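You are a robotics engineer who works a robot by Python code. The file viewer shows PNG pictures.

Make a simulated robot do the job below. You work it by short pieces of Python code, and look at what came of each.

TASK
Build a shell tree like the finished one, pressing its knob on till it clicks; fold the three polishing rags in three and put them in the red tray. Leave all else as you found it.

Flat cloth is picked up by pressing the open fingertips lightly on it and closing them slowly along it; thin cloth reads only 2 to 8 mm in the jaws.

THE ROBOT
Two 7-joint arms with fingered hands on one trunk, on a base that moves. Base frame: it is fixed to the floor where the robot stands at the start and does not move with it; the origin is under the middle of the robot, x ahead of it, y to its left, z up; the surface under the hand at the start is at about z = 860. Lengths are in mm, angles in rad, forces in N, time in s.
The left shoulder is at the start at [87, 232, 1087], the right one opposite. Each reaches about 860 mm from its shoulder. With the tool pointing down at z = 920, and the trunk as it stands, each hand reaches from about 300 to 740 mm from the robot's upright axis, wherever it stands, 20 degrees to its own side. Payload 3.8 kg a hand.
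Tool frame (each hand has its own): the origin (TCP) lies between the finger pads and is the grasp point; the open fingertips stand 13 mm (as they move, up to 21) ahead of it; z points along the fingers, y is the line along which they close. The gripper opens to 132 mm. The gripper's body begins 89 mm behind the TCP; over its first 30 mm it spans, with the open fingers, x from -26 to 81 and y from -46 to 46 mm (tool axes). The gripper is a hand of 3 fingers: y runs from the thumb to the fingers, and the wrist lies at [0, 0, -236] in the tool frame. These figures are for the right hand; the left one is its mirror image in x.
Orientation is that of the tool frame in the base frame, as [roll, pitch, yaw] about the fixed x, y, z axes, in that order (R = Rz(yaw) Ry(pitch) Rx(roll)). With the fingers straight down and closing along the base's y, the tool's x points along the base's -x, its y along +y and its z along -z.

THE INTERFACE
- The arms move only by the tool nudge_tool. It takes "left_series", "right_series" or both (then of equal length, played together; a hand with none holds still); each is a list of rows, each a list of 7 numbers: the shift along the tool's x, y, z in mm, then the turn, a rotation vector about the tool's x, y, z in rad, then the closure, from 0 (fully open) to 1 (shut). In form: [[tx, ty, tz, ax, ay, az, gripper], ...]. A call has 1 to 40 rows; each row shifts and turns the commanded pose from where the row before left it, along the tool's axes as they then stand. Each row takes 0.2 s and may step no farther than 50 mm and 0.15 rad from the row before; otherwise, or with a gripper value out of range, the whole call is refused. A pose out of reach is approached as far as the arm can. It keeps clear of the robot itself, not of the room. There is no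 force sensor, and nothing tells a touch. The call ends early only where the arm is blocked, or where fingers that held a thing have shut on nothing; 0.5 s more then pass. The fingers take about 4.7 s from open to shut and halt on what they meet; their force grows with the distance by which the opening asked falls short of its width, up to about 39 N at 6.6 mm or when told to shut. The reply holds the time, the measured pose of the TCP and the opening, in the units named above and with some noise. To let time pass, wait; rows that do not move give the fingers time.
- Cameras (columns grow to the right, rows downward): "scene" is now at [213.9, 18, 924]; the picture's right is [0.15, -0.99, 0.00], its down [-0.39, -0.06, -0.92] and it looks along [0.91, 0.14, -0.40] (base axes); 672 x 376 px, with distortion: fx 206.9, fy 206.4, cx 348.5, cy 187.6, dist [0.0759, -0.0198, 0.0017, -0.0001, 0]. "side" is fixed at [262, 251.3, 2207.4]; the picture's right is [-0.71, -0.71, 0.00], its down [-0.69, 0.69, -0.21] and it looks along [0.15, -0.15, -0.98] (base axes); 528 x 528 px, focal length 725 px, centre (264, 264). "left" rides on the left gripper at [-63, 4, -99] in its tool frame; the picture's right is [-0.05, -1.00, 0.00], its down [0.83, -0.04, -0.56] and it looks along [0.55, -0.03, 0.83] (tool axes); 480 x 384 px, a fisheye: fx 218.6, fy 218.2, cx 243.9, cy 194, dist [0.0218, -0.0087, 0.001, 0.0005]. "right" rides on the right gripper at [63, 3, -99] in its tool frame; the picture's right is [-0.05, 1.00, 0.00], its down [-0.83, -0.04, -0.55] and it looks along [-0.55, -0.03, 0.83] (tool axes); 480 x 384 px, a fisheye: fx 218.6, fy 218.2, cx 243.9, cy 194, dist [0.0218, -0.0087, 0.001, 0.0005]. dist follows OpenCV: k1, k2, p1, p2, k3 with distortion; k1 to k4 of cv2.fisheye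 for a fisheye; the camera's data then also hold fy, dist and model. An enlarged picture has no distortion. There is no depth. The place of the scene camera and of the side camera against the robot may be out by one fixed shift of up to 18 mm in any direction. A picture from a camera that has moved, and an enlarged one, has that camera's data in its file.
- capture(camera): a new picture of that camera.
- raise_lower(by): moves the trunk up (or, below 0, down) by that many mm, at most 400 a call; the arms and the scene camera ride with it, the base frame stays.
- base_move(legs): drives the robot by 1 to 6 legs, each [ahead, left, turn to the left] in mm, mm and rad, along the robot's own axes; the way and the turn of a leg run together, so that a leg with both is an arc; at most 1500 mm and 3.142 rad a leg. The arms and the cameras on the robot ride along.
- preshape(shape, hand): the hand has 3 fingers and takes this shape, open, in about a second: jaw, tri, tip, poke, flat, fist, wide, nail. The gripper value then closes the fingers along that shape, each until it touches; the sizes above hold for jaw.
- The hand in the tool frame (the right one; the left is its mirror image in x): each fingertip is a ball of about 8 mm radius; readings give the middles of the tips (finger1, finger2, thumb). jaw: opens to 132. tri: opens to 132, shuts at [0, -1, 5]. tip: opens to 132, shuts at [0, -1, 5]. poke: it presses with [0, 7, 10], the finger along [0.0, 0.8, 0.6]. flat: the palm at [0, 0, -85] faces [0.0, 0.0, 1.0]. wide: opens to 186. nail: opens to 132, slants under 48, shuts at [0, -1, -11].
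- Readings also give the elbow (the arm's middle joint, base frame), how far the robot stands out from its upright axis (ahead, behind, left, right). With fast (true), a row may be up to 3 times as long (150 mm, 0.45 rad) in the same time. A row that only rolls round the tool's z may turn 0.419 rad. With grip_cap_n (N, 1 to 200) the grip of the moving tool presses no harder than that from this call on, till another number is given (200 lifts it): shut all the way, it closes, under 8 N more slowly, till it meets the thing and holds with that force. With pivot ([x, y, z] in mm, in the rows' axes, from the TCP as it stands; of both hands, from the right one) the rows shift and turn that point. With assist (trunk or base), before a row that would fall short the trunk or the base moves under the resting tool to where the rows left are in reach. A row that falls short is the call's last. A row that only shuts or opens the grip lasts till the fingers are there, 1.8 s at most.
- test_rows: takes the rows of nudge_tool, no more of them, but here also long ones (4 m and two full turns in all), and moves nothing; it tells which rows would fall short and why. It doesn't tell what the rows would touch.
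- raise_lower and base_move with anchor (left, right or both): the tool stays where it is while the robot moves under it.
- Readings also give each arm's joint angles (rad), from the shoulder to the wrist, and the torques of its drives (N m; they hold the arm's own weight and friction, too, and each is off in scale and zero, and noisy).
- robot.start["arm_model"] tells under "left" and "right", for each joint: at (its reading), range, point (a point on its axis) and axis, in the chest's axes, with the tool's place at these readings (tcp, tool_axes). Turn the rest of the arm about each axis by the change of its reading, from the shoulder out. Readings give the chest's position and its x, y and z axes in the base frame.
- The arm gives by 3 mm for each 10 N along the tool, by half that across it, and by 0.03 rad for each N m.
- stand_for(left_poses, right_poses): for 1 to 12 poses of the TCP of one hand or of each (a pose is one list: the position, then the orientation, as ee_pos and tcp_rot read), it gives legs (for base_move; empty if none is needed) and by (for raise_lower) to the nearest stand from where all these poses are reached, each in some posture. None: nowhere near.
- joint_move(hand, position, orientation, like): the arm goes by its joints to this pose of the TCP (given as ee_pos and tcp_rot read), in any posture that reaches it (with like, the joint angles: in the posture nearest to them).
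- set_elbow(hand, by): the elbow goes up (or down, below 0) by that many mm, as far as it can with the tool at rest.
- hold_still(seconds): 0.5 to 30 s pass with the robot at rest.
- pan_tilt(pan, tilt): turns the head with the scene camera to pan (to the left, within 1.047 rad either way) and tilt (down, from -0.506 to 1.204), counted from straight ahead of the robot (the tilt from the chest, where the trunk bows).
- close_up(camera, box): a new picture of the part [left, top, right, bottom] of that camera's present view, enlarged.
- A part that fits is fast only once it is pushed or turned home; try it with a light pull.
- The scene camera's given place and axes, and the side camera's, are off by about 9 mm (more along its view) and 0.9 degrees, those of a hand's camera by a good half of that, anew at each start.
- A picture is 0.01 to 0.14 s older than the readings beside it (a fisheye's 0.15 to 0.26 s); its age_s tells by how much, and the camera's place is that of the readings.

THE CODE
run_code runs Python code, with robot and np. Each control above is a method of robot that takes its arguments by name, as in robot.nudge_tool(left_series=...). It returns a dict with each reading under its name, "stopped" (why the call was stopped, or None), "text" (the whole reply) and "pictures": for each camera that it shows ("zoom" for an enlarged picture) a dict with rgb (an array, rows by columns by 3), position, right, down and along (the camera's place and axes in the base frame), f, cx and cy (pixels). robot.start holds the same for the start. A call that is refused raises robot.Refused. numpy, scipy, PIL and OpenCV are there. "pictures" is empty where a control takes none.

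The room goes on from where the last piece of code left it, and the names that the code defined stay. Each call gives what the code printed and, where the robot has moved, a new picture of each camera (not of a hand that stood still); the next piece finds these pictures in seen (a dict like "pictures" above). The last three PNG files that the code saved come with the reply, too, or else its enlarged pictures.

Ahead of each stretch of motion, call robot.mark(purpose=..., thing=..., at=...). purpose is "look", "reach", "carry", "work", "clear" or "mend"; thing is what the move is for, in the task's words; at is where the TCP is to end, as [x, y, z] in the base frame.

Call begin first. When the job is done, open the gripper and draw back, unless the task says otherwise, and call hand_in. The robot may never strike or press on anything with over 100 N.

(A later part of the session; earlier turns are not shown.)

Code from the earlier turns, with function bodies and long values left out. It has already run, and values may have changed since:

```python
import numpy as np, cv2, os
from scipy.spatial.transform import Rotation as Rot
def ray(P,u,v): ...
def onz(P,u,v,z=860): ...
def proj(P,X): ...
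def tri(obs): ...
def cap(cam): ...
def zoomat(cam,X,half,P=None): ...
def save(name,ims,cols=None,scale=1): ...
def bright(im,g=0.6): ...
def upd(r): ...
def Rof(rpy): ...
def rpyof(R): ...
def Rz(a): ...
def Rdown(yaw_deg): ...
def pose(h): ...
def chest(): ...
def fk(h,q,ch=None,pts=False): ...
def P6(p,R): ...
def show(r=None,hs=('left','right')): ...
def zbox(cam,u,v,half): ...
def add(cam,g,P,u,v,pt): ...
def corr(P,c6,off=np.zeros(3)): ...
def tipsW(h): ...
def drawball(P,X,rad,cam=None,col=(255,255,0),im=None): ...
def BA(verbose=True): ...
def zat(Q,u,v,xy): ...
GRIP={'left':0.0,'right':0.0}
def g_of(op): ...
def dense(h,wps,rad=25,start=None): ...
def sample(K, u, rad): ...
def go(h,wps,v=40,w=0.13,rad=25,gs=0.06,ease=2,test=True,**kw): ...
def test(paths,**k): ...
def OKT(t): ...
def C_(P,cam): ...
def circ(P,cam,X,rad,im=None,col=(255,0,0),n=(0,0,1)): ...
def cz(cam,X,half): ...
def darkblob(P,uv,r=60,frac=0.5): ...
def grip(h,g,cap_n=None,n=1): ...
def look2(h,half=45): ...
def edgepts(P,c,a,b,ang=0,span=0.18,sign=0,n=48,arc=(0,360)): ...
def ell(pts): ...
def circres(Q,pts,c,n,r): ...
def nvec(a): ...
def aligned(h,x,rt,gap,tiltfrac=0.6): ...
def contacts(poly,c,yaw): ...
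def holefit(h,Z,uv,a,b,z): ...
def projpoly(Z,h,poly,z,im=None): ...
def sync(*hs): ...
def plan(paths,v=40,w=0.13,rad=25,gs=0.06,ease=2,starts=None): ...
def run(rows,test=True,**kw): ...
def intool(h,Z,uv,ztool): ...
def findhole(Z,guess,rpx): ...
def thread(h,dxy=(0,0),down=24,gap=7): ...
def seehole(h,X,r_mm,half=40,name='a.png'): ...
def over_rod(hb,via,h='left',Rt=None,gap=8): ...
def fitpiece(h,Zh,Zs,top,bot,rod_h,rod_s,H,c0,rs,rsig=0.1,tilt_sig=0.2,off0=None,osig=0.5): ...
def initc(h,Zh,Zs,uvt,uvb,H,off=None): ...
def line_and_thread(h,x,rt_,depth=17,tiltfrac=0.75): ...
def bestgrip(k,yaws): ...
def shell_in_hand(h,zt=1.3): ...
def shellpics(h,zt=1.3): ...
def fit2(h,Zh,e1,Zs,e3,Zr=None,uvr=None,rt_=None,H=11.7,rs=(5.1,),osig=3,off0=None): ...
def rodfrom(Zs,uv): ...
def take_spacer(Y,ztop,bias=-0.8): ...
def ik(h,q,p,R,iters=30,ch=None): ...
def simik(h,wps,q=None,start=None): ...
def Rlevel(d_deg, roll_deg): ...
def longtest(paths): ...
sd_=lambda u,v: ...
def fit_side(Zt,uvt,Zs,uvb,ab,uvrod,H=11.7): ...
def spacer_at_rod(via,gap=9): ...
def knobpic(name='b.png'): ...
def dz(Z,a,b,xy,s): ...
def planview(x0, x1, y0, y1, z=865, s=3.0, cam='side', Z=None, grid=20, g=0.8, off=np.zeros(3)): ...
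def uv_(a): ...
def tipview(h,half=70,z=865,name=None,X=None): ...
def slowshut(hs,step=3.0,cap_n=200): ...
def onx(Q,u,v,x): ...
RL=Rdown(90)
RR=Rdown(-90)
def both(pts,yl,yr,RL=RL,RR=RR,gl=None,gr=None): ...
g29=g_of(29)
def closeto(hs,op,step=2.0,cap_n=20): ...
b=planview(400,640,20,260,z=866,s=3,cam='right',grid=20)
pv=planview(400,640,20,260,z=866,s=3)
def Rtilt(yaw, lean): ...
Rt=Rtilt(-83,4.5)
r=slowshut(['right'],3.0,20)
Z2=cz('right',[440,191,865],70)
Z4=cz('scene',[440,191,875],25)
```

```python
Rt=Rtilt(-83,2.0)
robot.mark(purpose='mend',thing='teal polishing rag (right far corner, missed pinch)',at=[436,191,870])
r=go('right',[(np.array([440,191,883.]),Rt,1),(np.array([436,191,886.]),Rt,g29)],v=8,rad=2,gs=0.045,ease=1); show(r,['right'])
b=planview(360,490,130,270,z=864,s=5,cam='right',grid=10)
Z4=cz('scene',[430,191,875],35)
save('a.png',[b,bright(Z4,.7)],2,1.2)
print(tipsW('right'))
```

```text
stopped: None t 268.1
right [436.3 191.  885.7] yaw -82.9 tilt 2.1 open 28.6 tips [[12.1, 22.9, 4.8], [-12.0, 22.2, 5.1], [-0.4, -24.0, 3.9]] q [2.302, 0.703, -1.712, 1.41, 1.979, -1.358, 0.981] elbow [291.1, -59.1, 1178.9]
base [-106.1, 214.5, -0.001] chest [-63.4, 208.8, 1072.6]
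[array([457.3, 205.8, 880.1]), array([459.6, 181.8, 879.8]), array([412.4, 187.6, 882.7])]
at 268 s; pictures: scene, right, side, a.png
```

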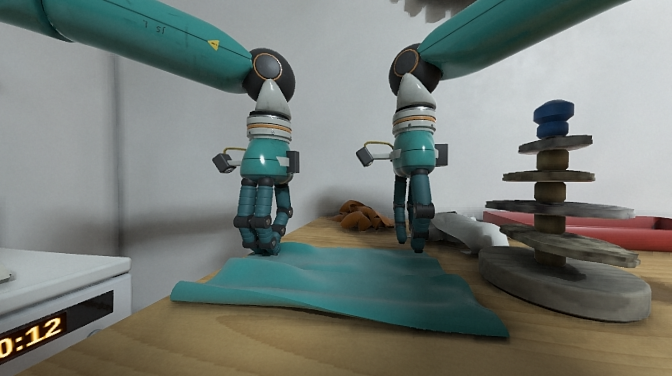

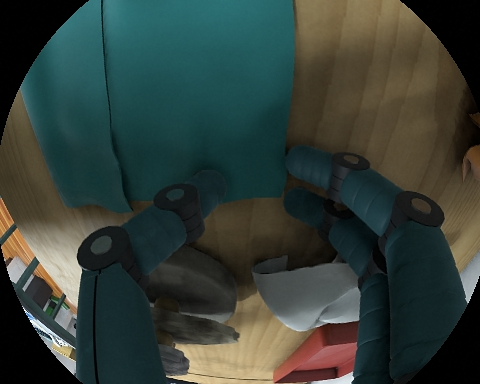

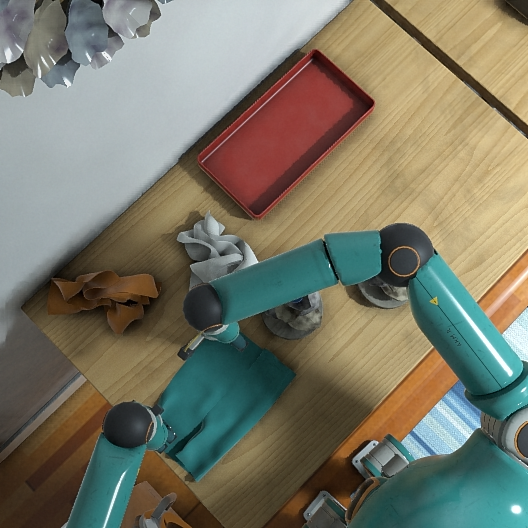

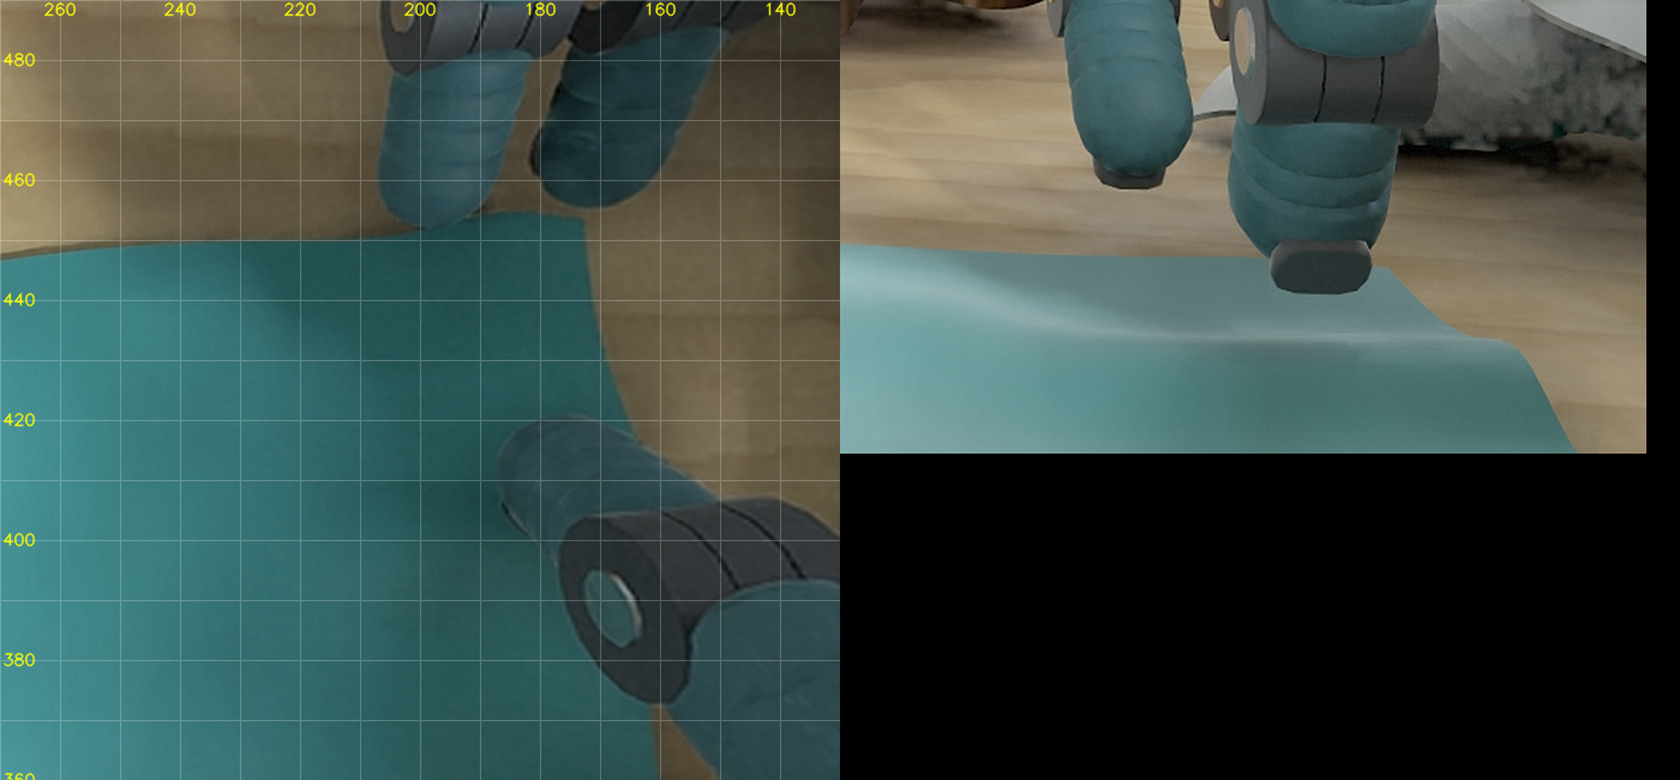

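```python
Rt=Rtilt(-83,1.7); g43=g_of(43)
r=go('right',[(np.array([430,192,885.]),Rt,g43),(np.array([430,192,870.]),Rt,g43)],v=8,rad=2,gs=0.04,ease=1); show(r,['right'])
A=[bright(cz('right',[430,192,865],70),.7),bright(cz('scene',[430,192,875],25),.7)]
robot.mark(purpose='work',thing='teal polishing rag (pinch right far corner)',at=[430,192,873])
r=slowshut(['right'],3.0,25); show(r,['right'])
A+=[bright(cz('right',[430,192,865],70),.7),bright(cz('scene',[430,192,875],25),.7)]
save('a.png',A,2,1.3)
```

```text
right measured - commanded [ 1.  -0.3  5.1] ang 0.015
stopped: None t 269.8
right [431.  191.7 875.1] yaw -83.0 tilt 0.9 open 42.8 tips [[12.3, 27.9, 5.2], [-12.5, 27.7, 5.0], [-0.4, -31.3, 3.9]] q [2.3, 0.71, -1.738, 1.461, 1.96, -1.306, 1.016] elbow [290.9, -61.0, 1180.0]
base [-106.1, 214.5, -0.001] chest [-64.0, 208.7, 1073.5]
   right measured - commanded [0.5 0.  2.6] ang 0.009
stopped: None t 275.2
right [430.5 192.  872.6] yaw -82.9 tilt 1.5 open 8.5 tips [[12.7, 7.9, 3.0], [-12.0, 6.9, 2.8], [0.4, -5.5, 0.7]] q [2.295, 0.707, -1.738, 1.454, 1.965, -1.307, 1.011] elbow [290.8, -61.1, 1178.1]
base [-106.1, 214.5, -0.001] chest [-63.6, 208.8, 1073.4]
at 275 s; pictures: scene, right, side, a.png
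```

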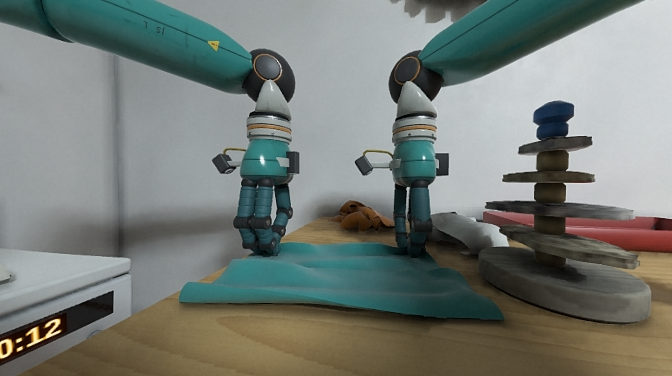

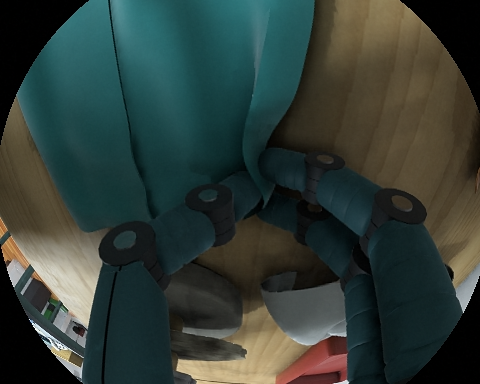

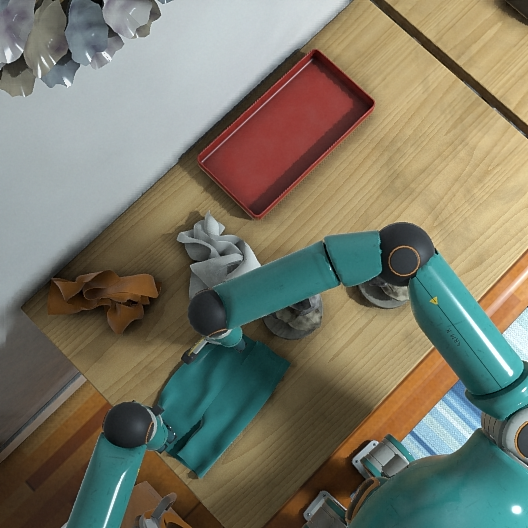

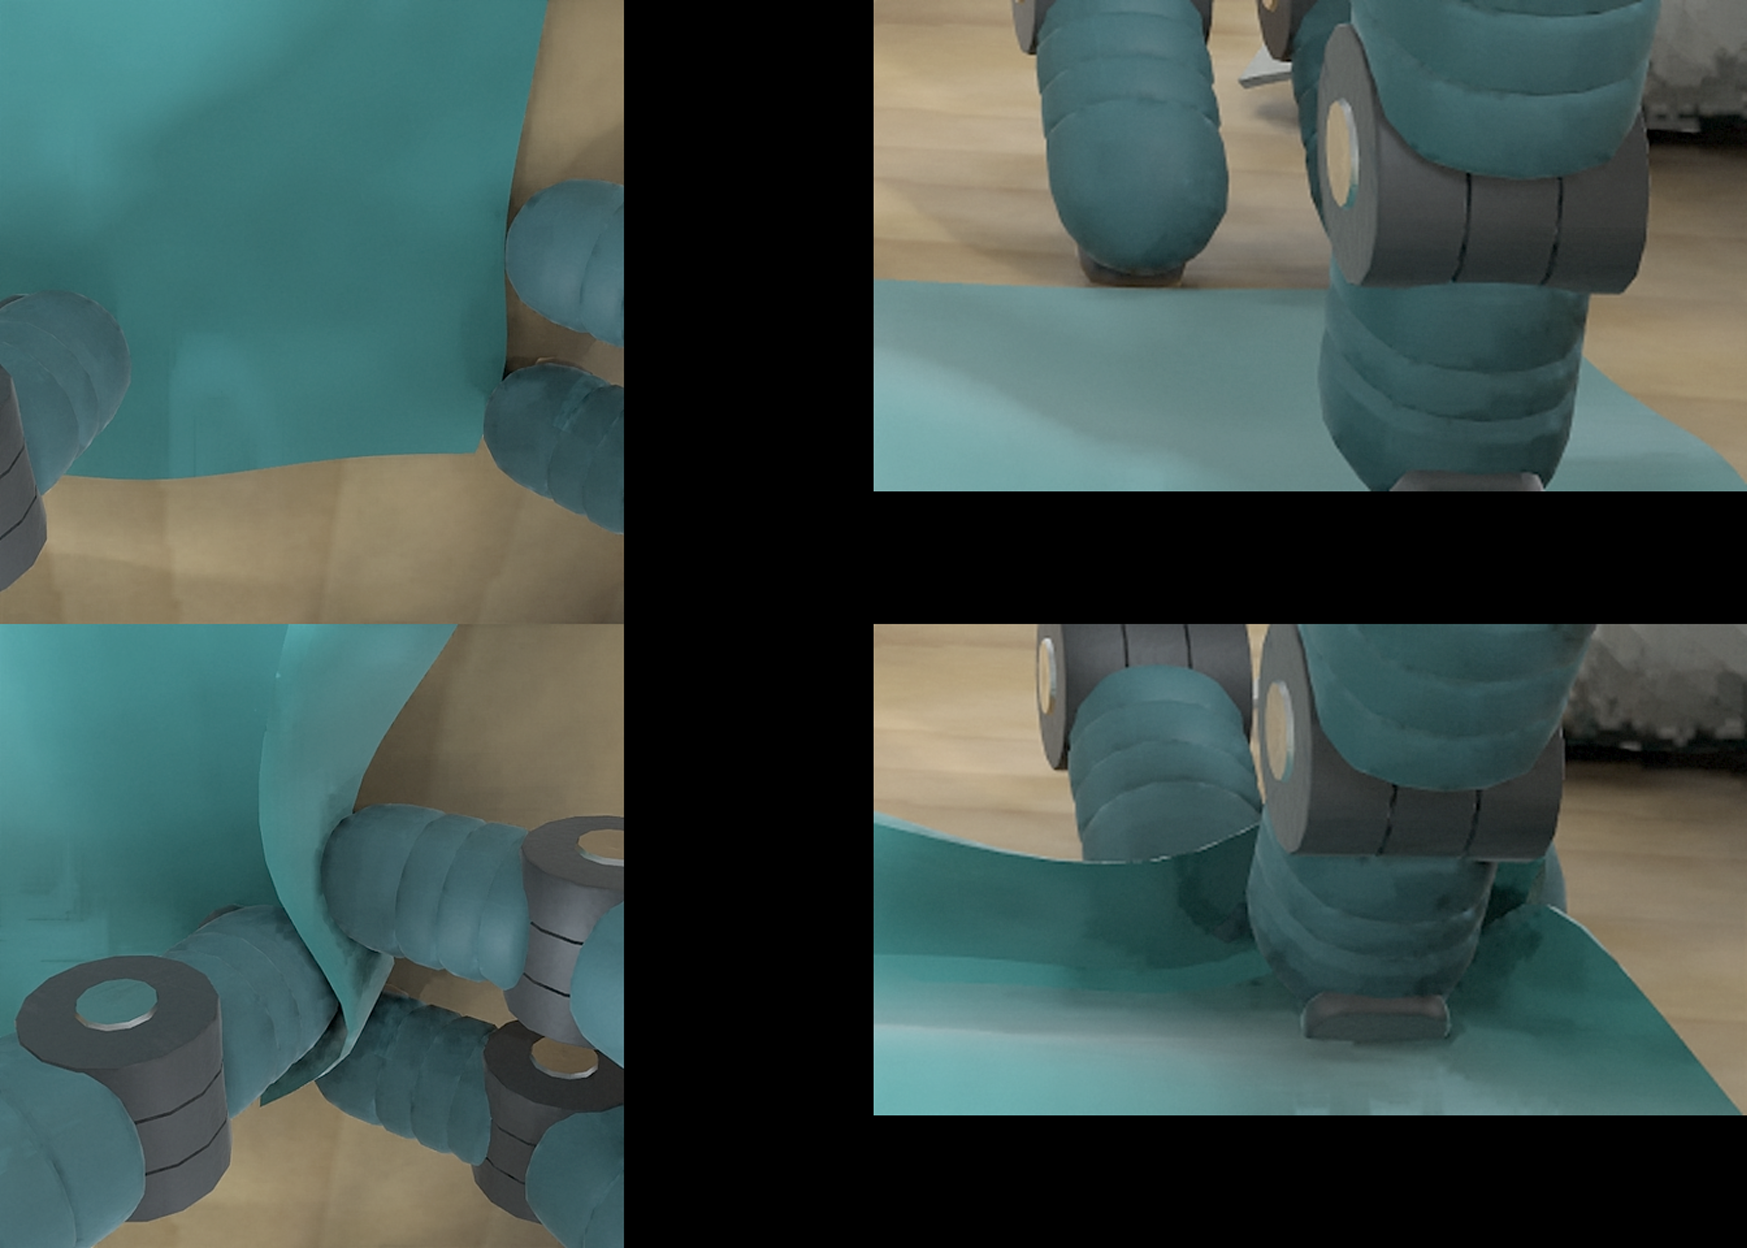

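```python
pv=planview(220,480,120,450,z=865,s=3)
save('a.png',[pv],1,1)
a=planview(240,440,300,440,z=866,s=4,cam='left',grid=10); b=planview(270,470,140,280,z=866,s=4,cam='right',grid=10)
save('b.png',[a,b],2,1)
```

```text
at 275 s; pictures: a.png, b.png
```

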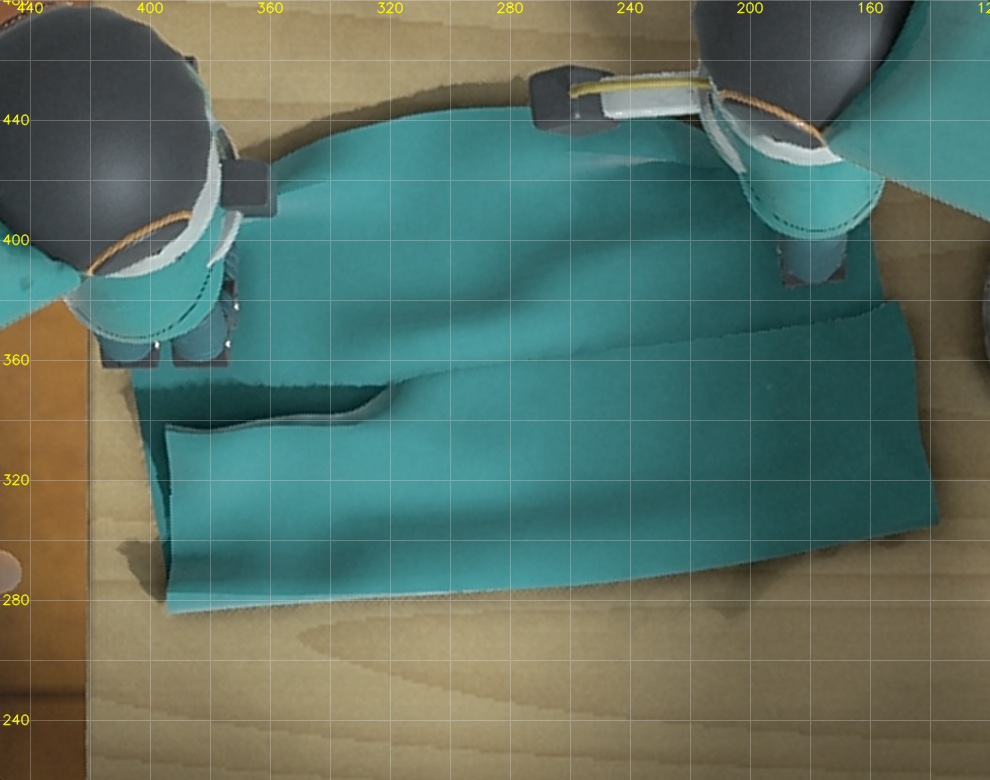

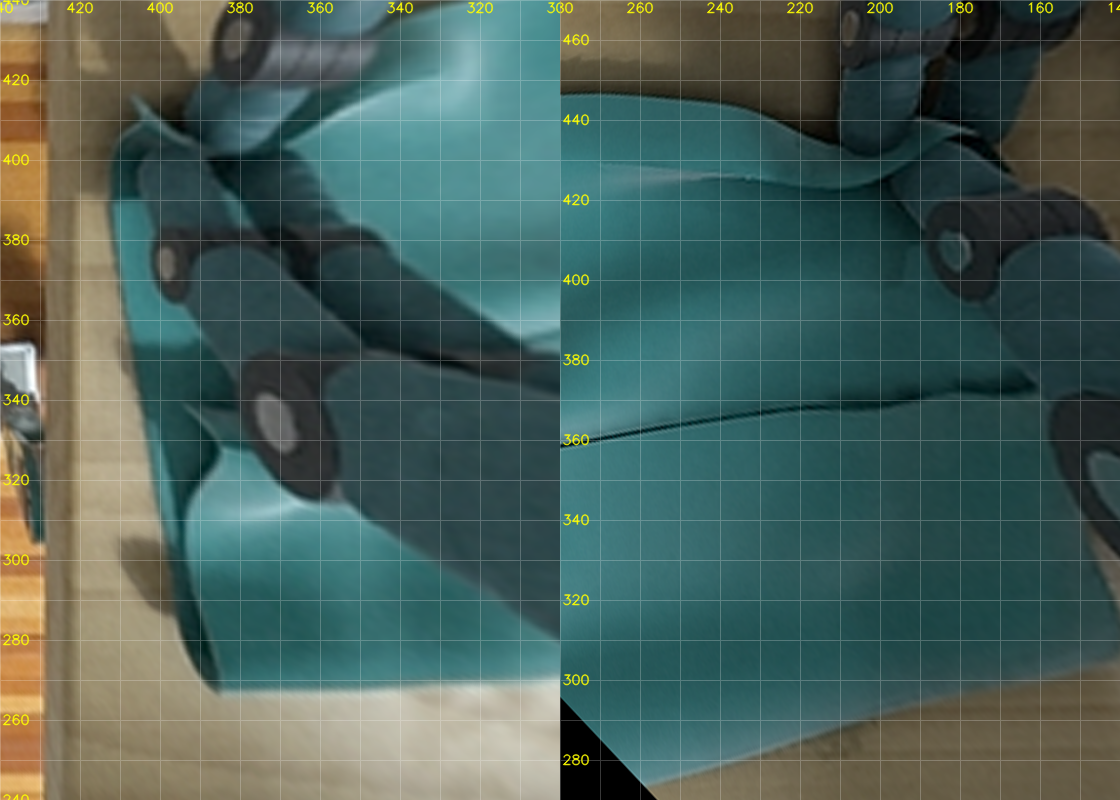

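```python
n=np.array([.994,.113,0]); PL=np.array([402.2,389.3,0]); PR=np.array([430.5,192,0]); sL,sR=124.8,130.9
RL2=Rdown(96.5);RR2=Rdown(-83.5)
def at(P,s0,s,z): return P+n*(s-s0)+np.array([0,0,z])
robot.mark(purpose='work',thing='teal polishing rag (second fold)',at=at(PL,sL,52,890).tolist())
paths={'left':[(at(PL,sL,s,z),RL2 if s<115 else RL,1) for s,z in [(120,890),(104,912),(80,919),(60,906),(53,892)]],
       'right':[(at(PR,sR,s,z),RR2,1) for s,z in [(125,890),(106,912),(81,919),(61,906),(54,892)]]}
r=run(plan(paths,v=12,rad=10)); show(r,['left','right'])
pv=planview(220,480,120,450,z=865,s=3)
H=cap('scene')
save('a.png',[pv],1,1); save('b.png',[bright(cap('left'),.7),bright(cap('right'),.7)],2,2); save('c.png',[H['rgb']],1,2)
```

```text
stopped: None t 278.1
left [330.6 380.8 892.5] yaw 96.4 tilt 0.2 open 6.5 tips [[-12.3, 7.9, 3.7], [11.4, 7.8, 3.8], [0.7, -6.7, 1.1]] q [2.239, 1.293, -1.635, 2.114, -1.318, 1.354, 1.354] elbow [211.0, 649.0, 1186.0]
right [354.8 183.4 891.3] yaw -83.4 tilt 0.0 open 6.8 tips [[12.8, 6.4, 2.7], [-12.0, 6.9, 2.8], [0.4, -5.5, 0.7]] q [2.381, 0.827, -1.731, 1.819, 1.929, -1.257, 1.269] elbow [274.0, -92.0, 1210.0]
base [-106.1, 214.5, -0.001] chest [-63.5, 208.8, 1073.6]
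at 278 s; pictures: scene, right, left, side, a.png, b.png, c.png
```

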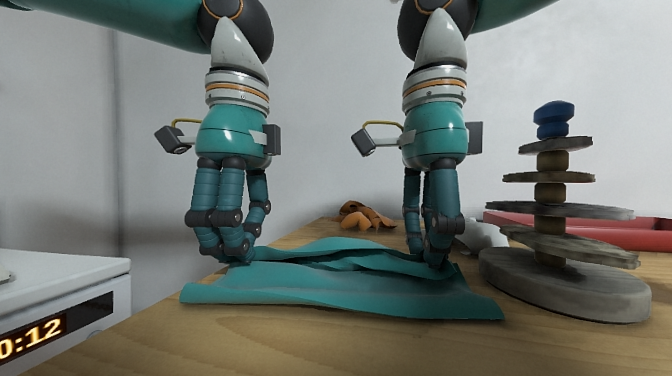

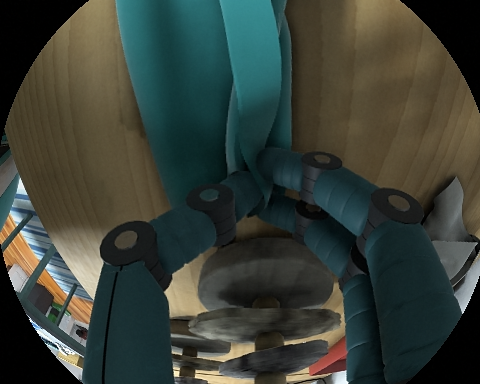

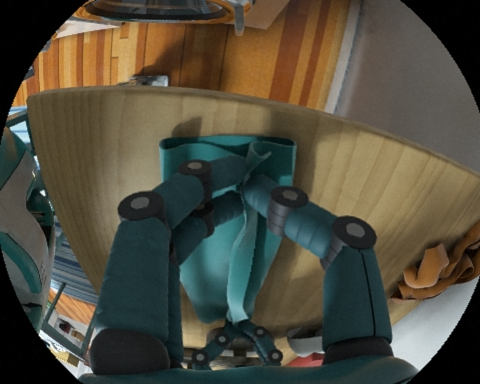

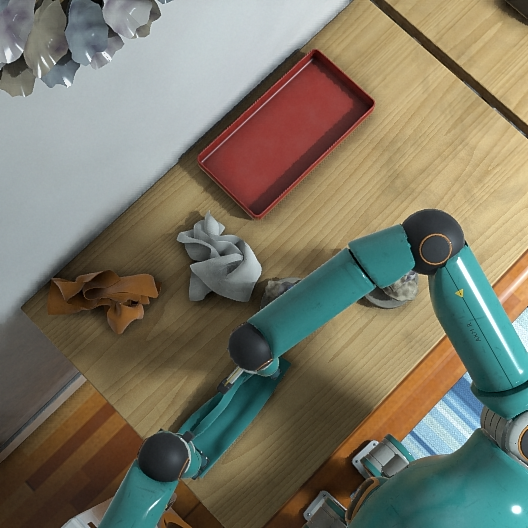

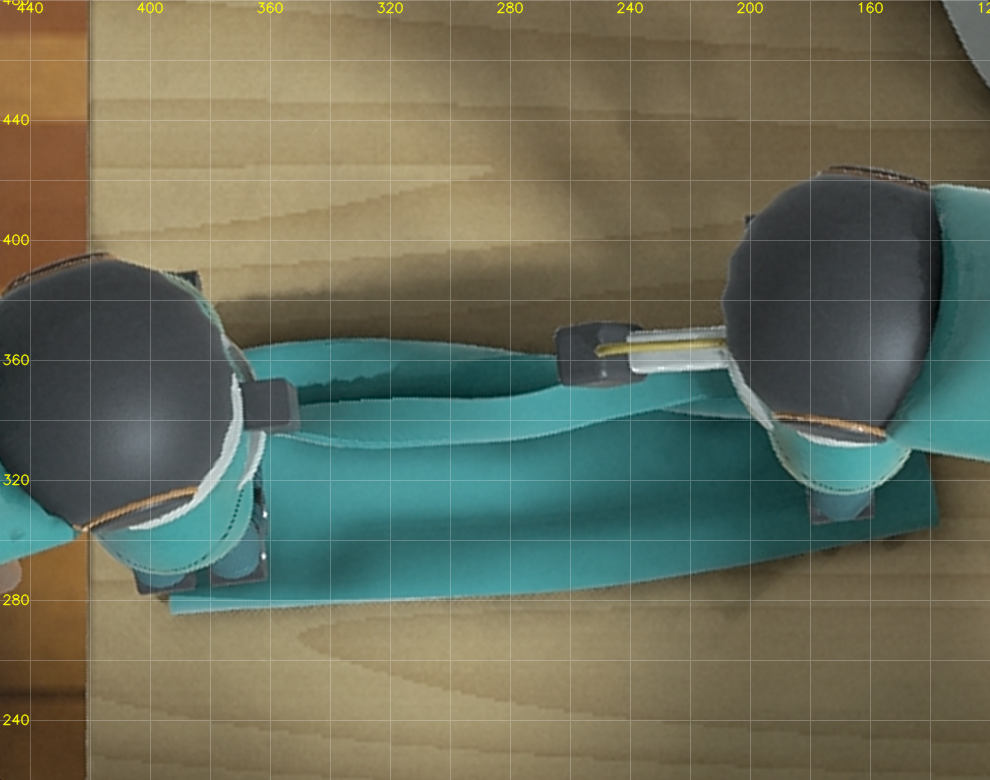

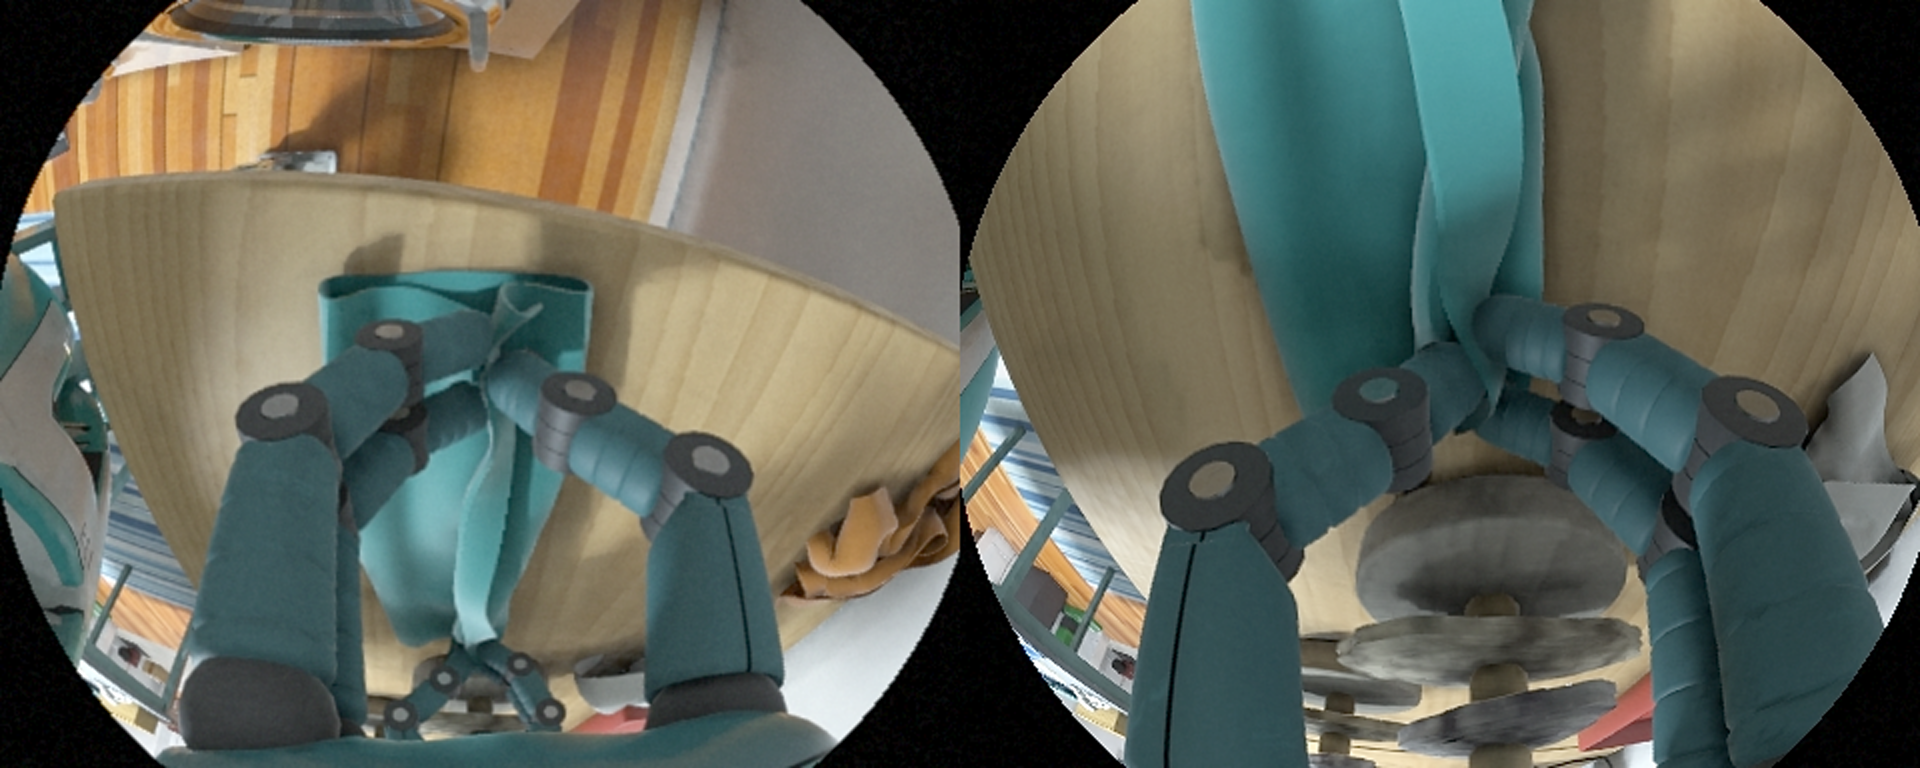

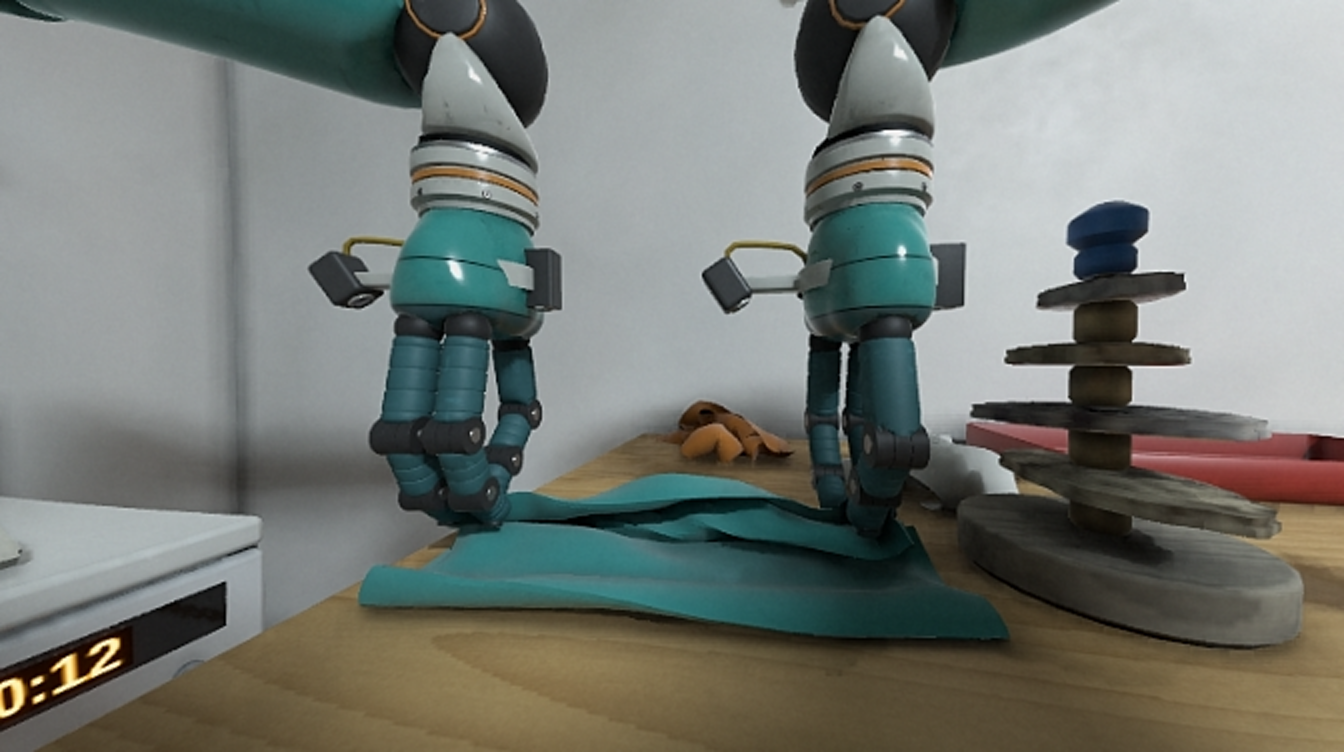

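```python
g50=g_of(50)
robot.mark(purpose='clear',thing='teal polishing rag (let go of the second flap)',at=at(PL,sL,52,897).tolist())
paths={'left':[(at(PL,sL,52,896),RL2,g50)],'right':[(at(PR,sR,54,896),RR2,g50)]}
r=run(plan(paths,v=12,rad=10,gs=0.045,ease=1)); show(r,['left','right'])
pv=planview(220,480,120,450,z=865,s=3)
H=cap('scene')
save('a.png',[pv],1,1); save('b.png',[bright(cap('left'),.7),bright(cap('right'),.7)],2,2); save('c.png',[H['rgb']],1,2)
```

```text
right measured - commanded [ 0.5  0.1 -1.4] ang 0.002
stopped: None t 282.0
left [329.8 380.6 896.3] yaw 96.4 tilt 0.3 open 49.0 tips [[-11.9, 33.2, 5.3], [12.5, 32.5, 4.3], [0.0, -34.2, 4.2]] q [2.246, 1.297, -1.632, 2.115, -1.311, 1.361, 1.354] elbow [210.0, 648.8, 1186.9]
right [354.6 183.4 894.6] yaw -83.4 tilt 0.0 open 47.9 tips [[12.1, 32.7, 6.1], [-11.3, 31.6, 6.4], [0.1, -33.4, 3.7]] q [2.386, 0.831, -1.728, 1.819, 1.932, -1.264, 1.267] elbow [274.1, -93.0, 1211.1]
base [-106.1, 214.5, -0.001] chest [-63.6, 208.7, 1073.6]
at 282 s; pictures: scene, right, left, side, a.png, b.png, c.png
```

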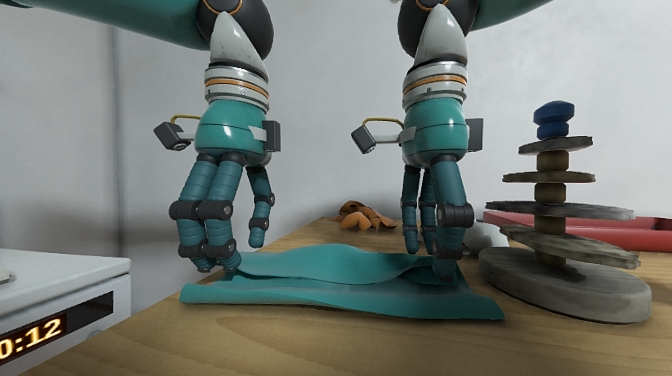

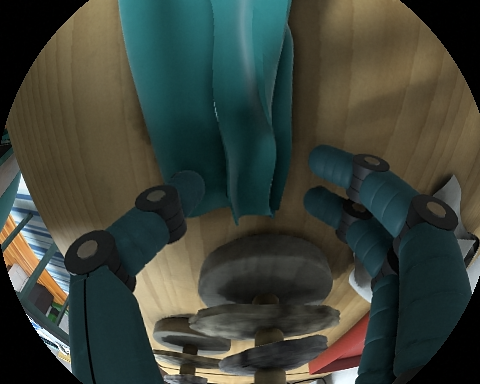

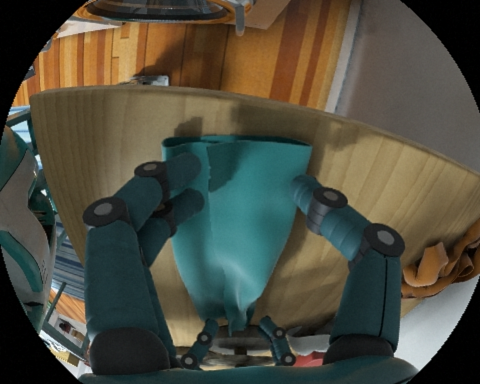

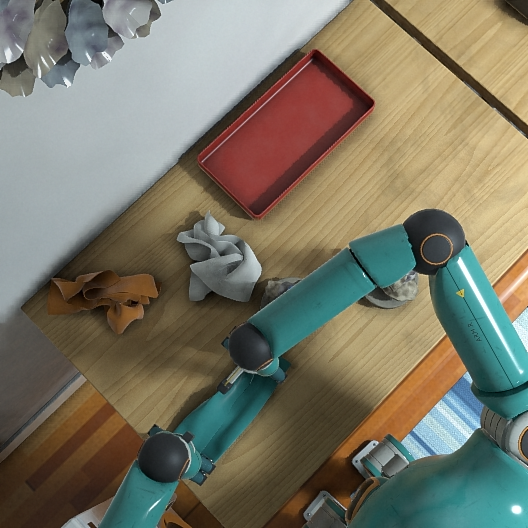

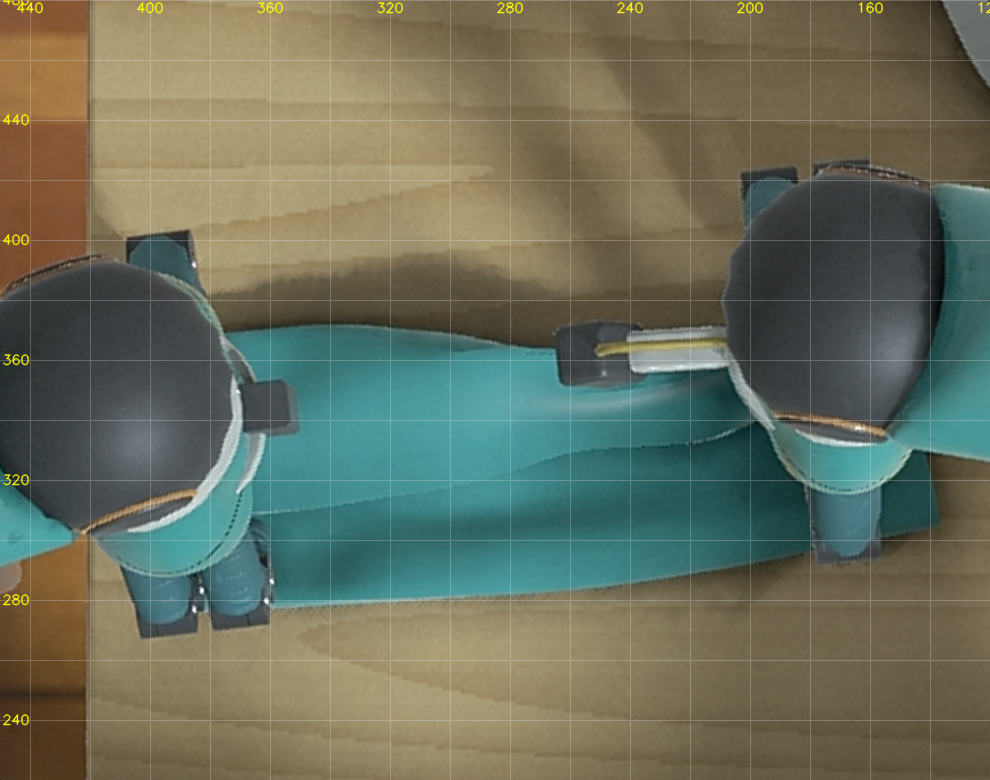

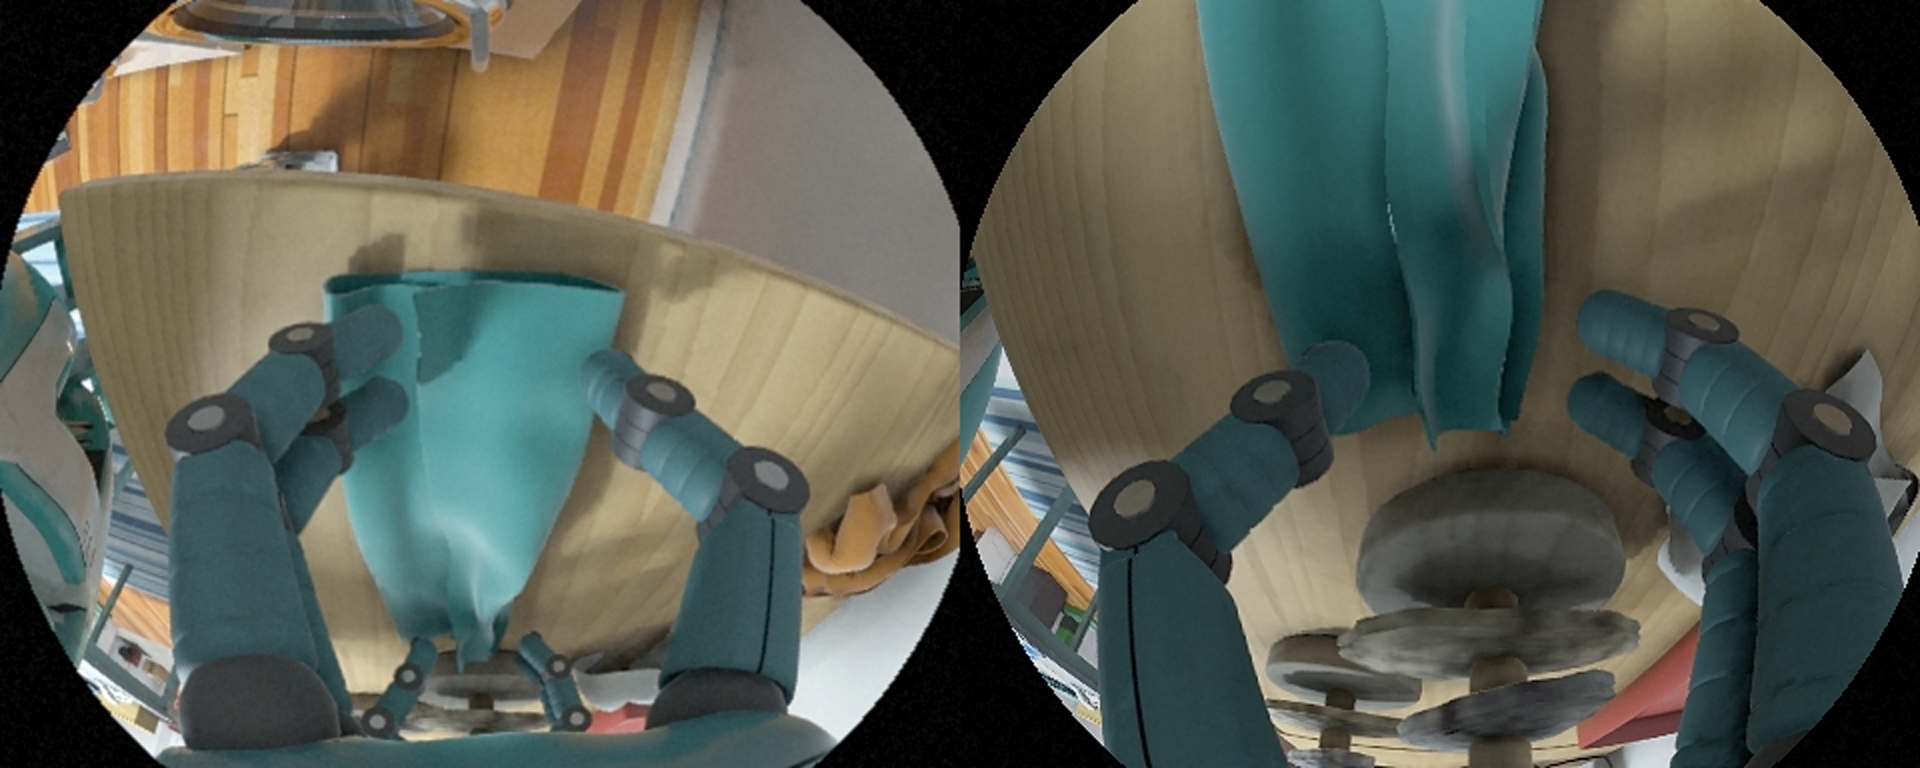

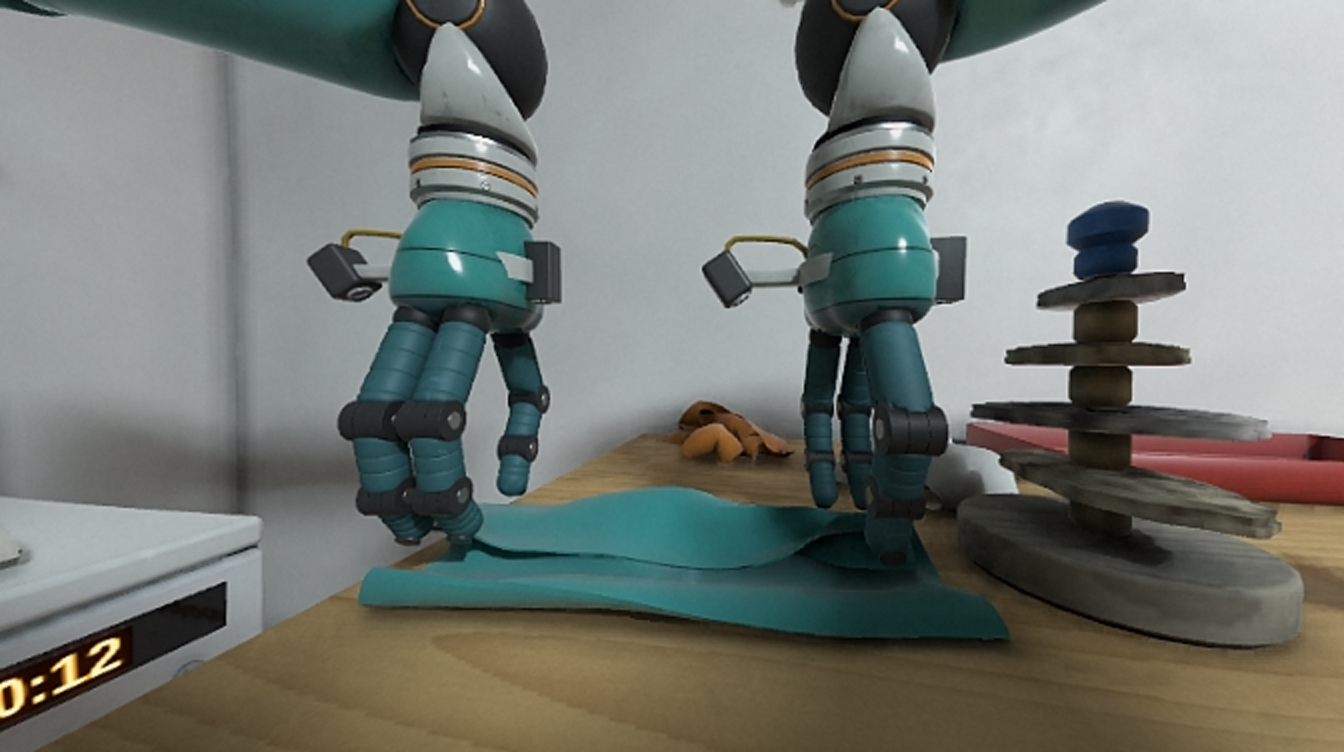

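```python
Z1=cz('left',[325,395,872],70);Z2=cz('right',[352,190,875],60);Z3=cz('scene',[350,190,880],45);Z4=cz('left',[350,200,875],45)
Z5=cz('right',[345,260,880],80); Z6=cz('scene',[320,380,880],45)
save('a.png',[bright(z,.7) for z in (Z1,Z2,Z4,Z5)],2,1.6); save('b.png',[bright(z,.7) for z in (Z6,Z3)],2,1.4)
```

```text
at 282 s; pictures: a.png, b.png
```

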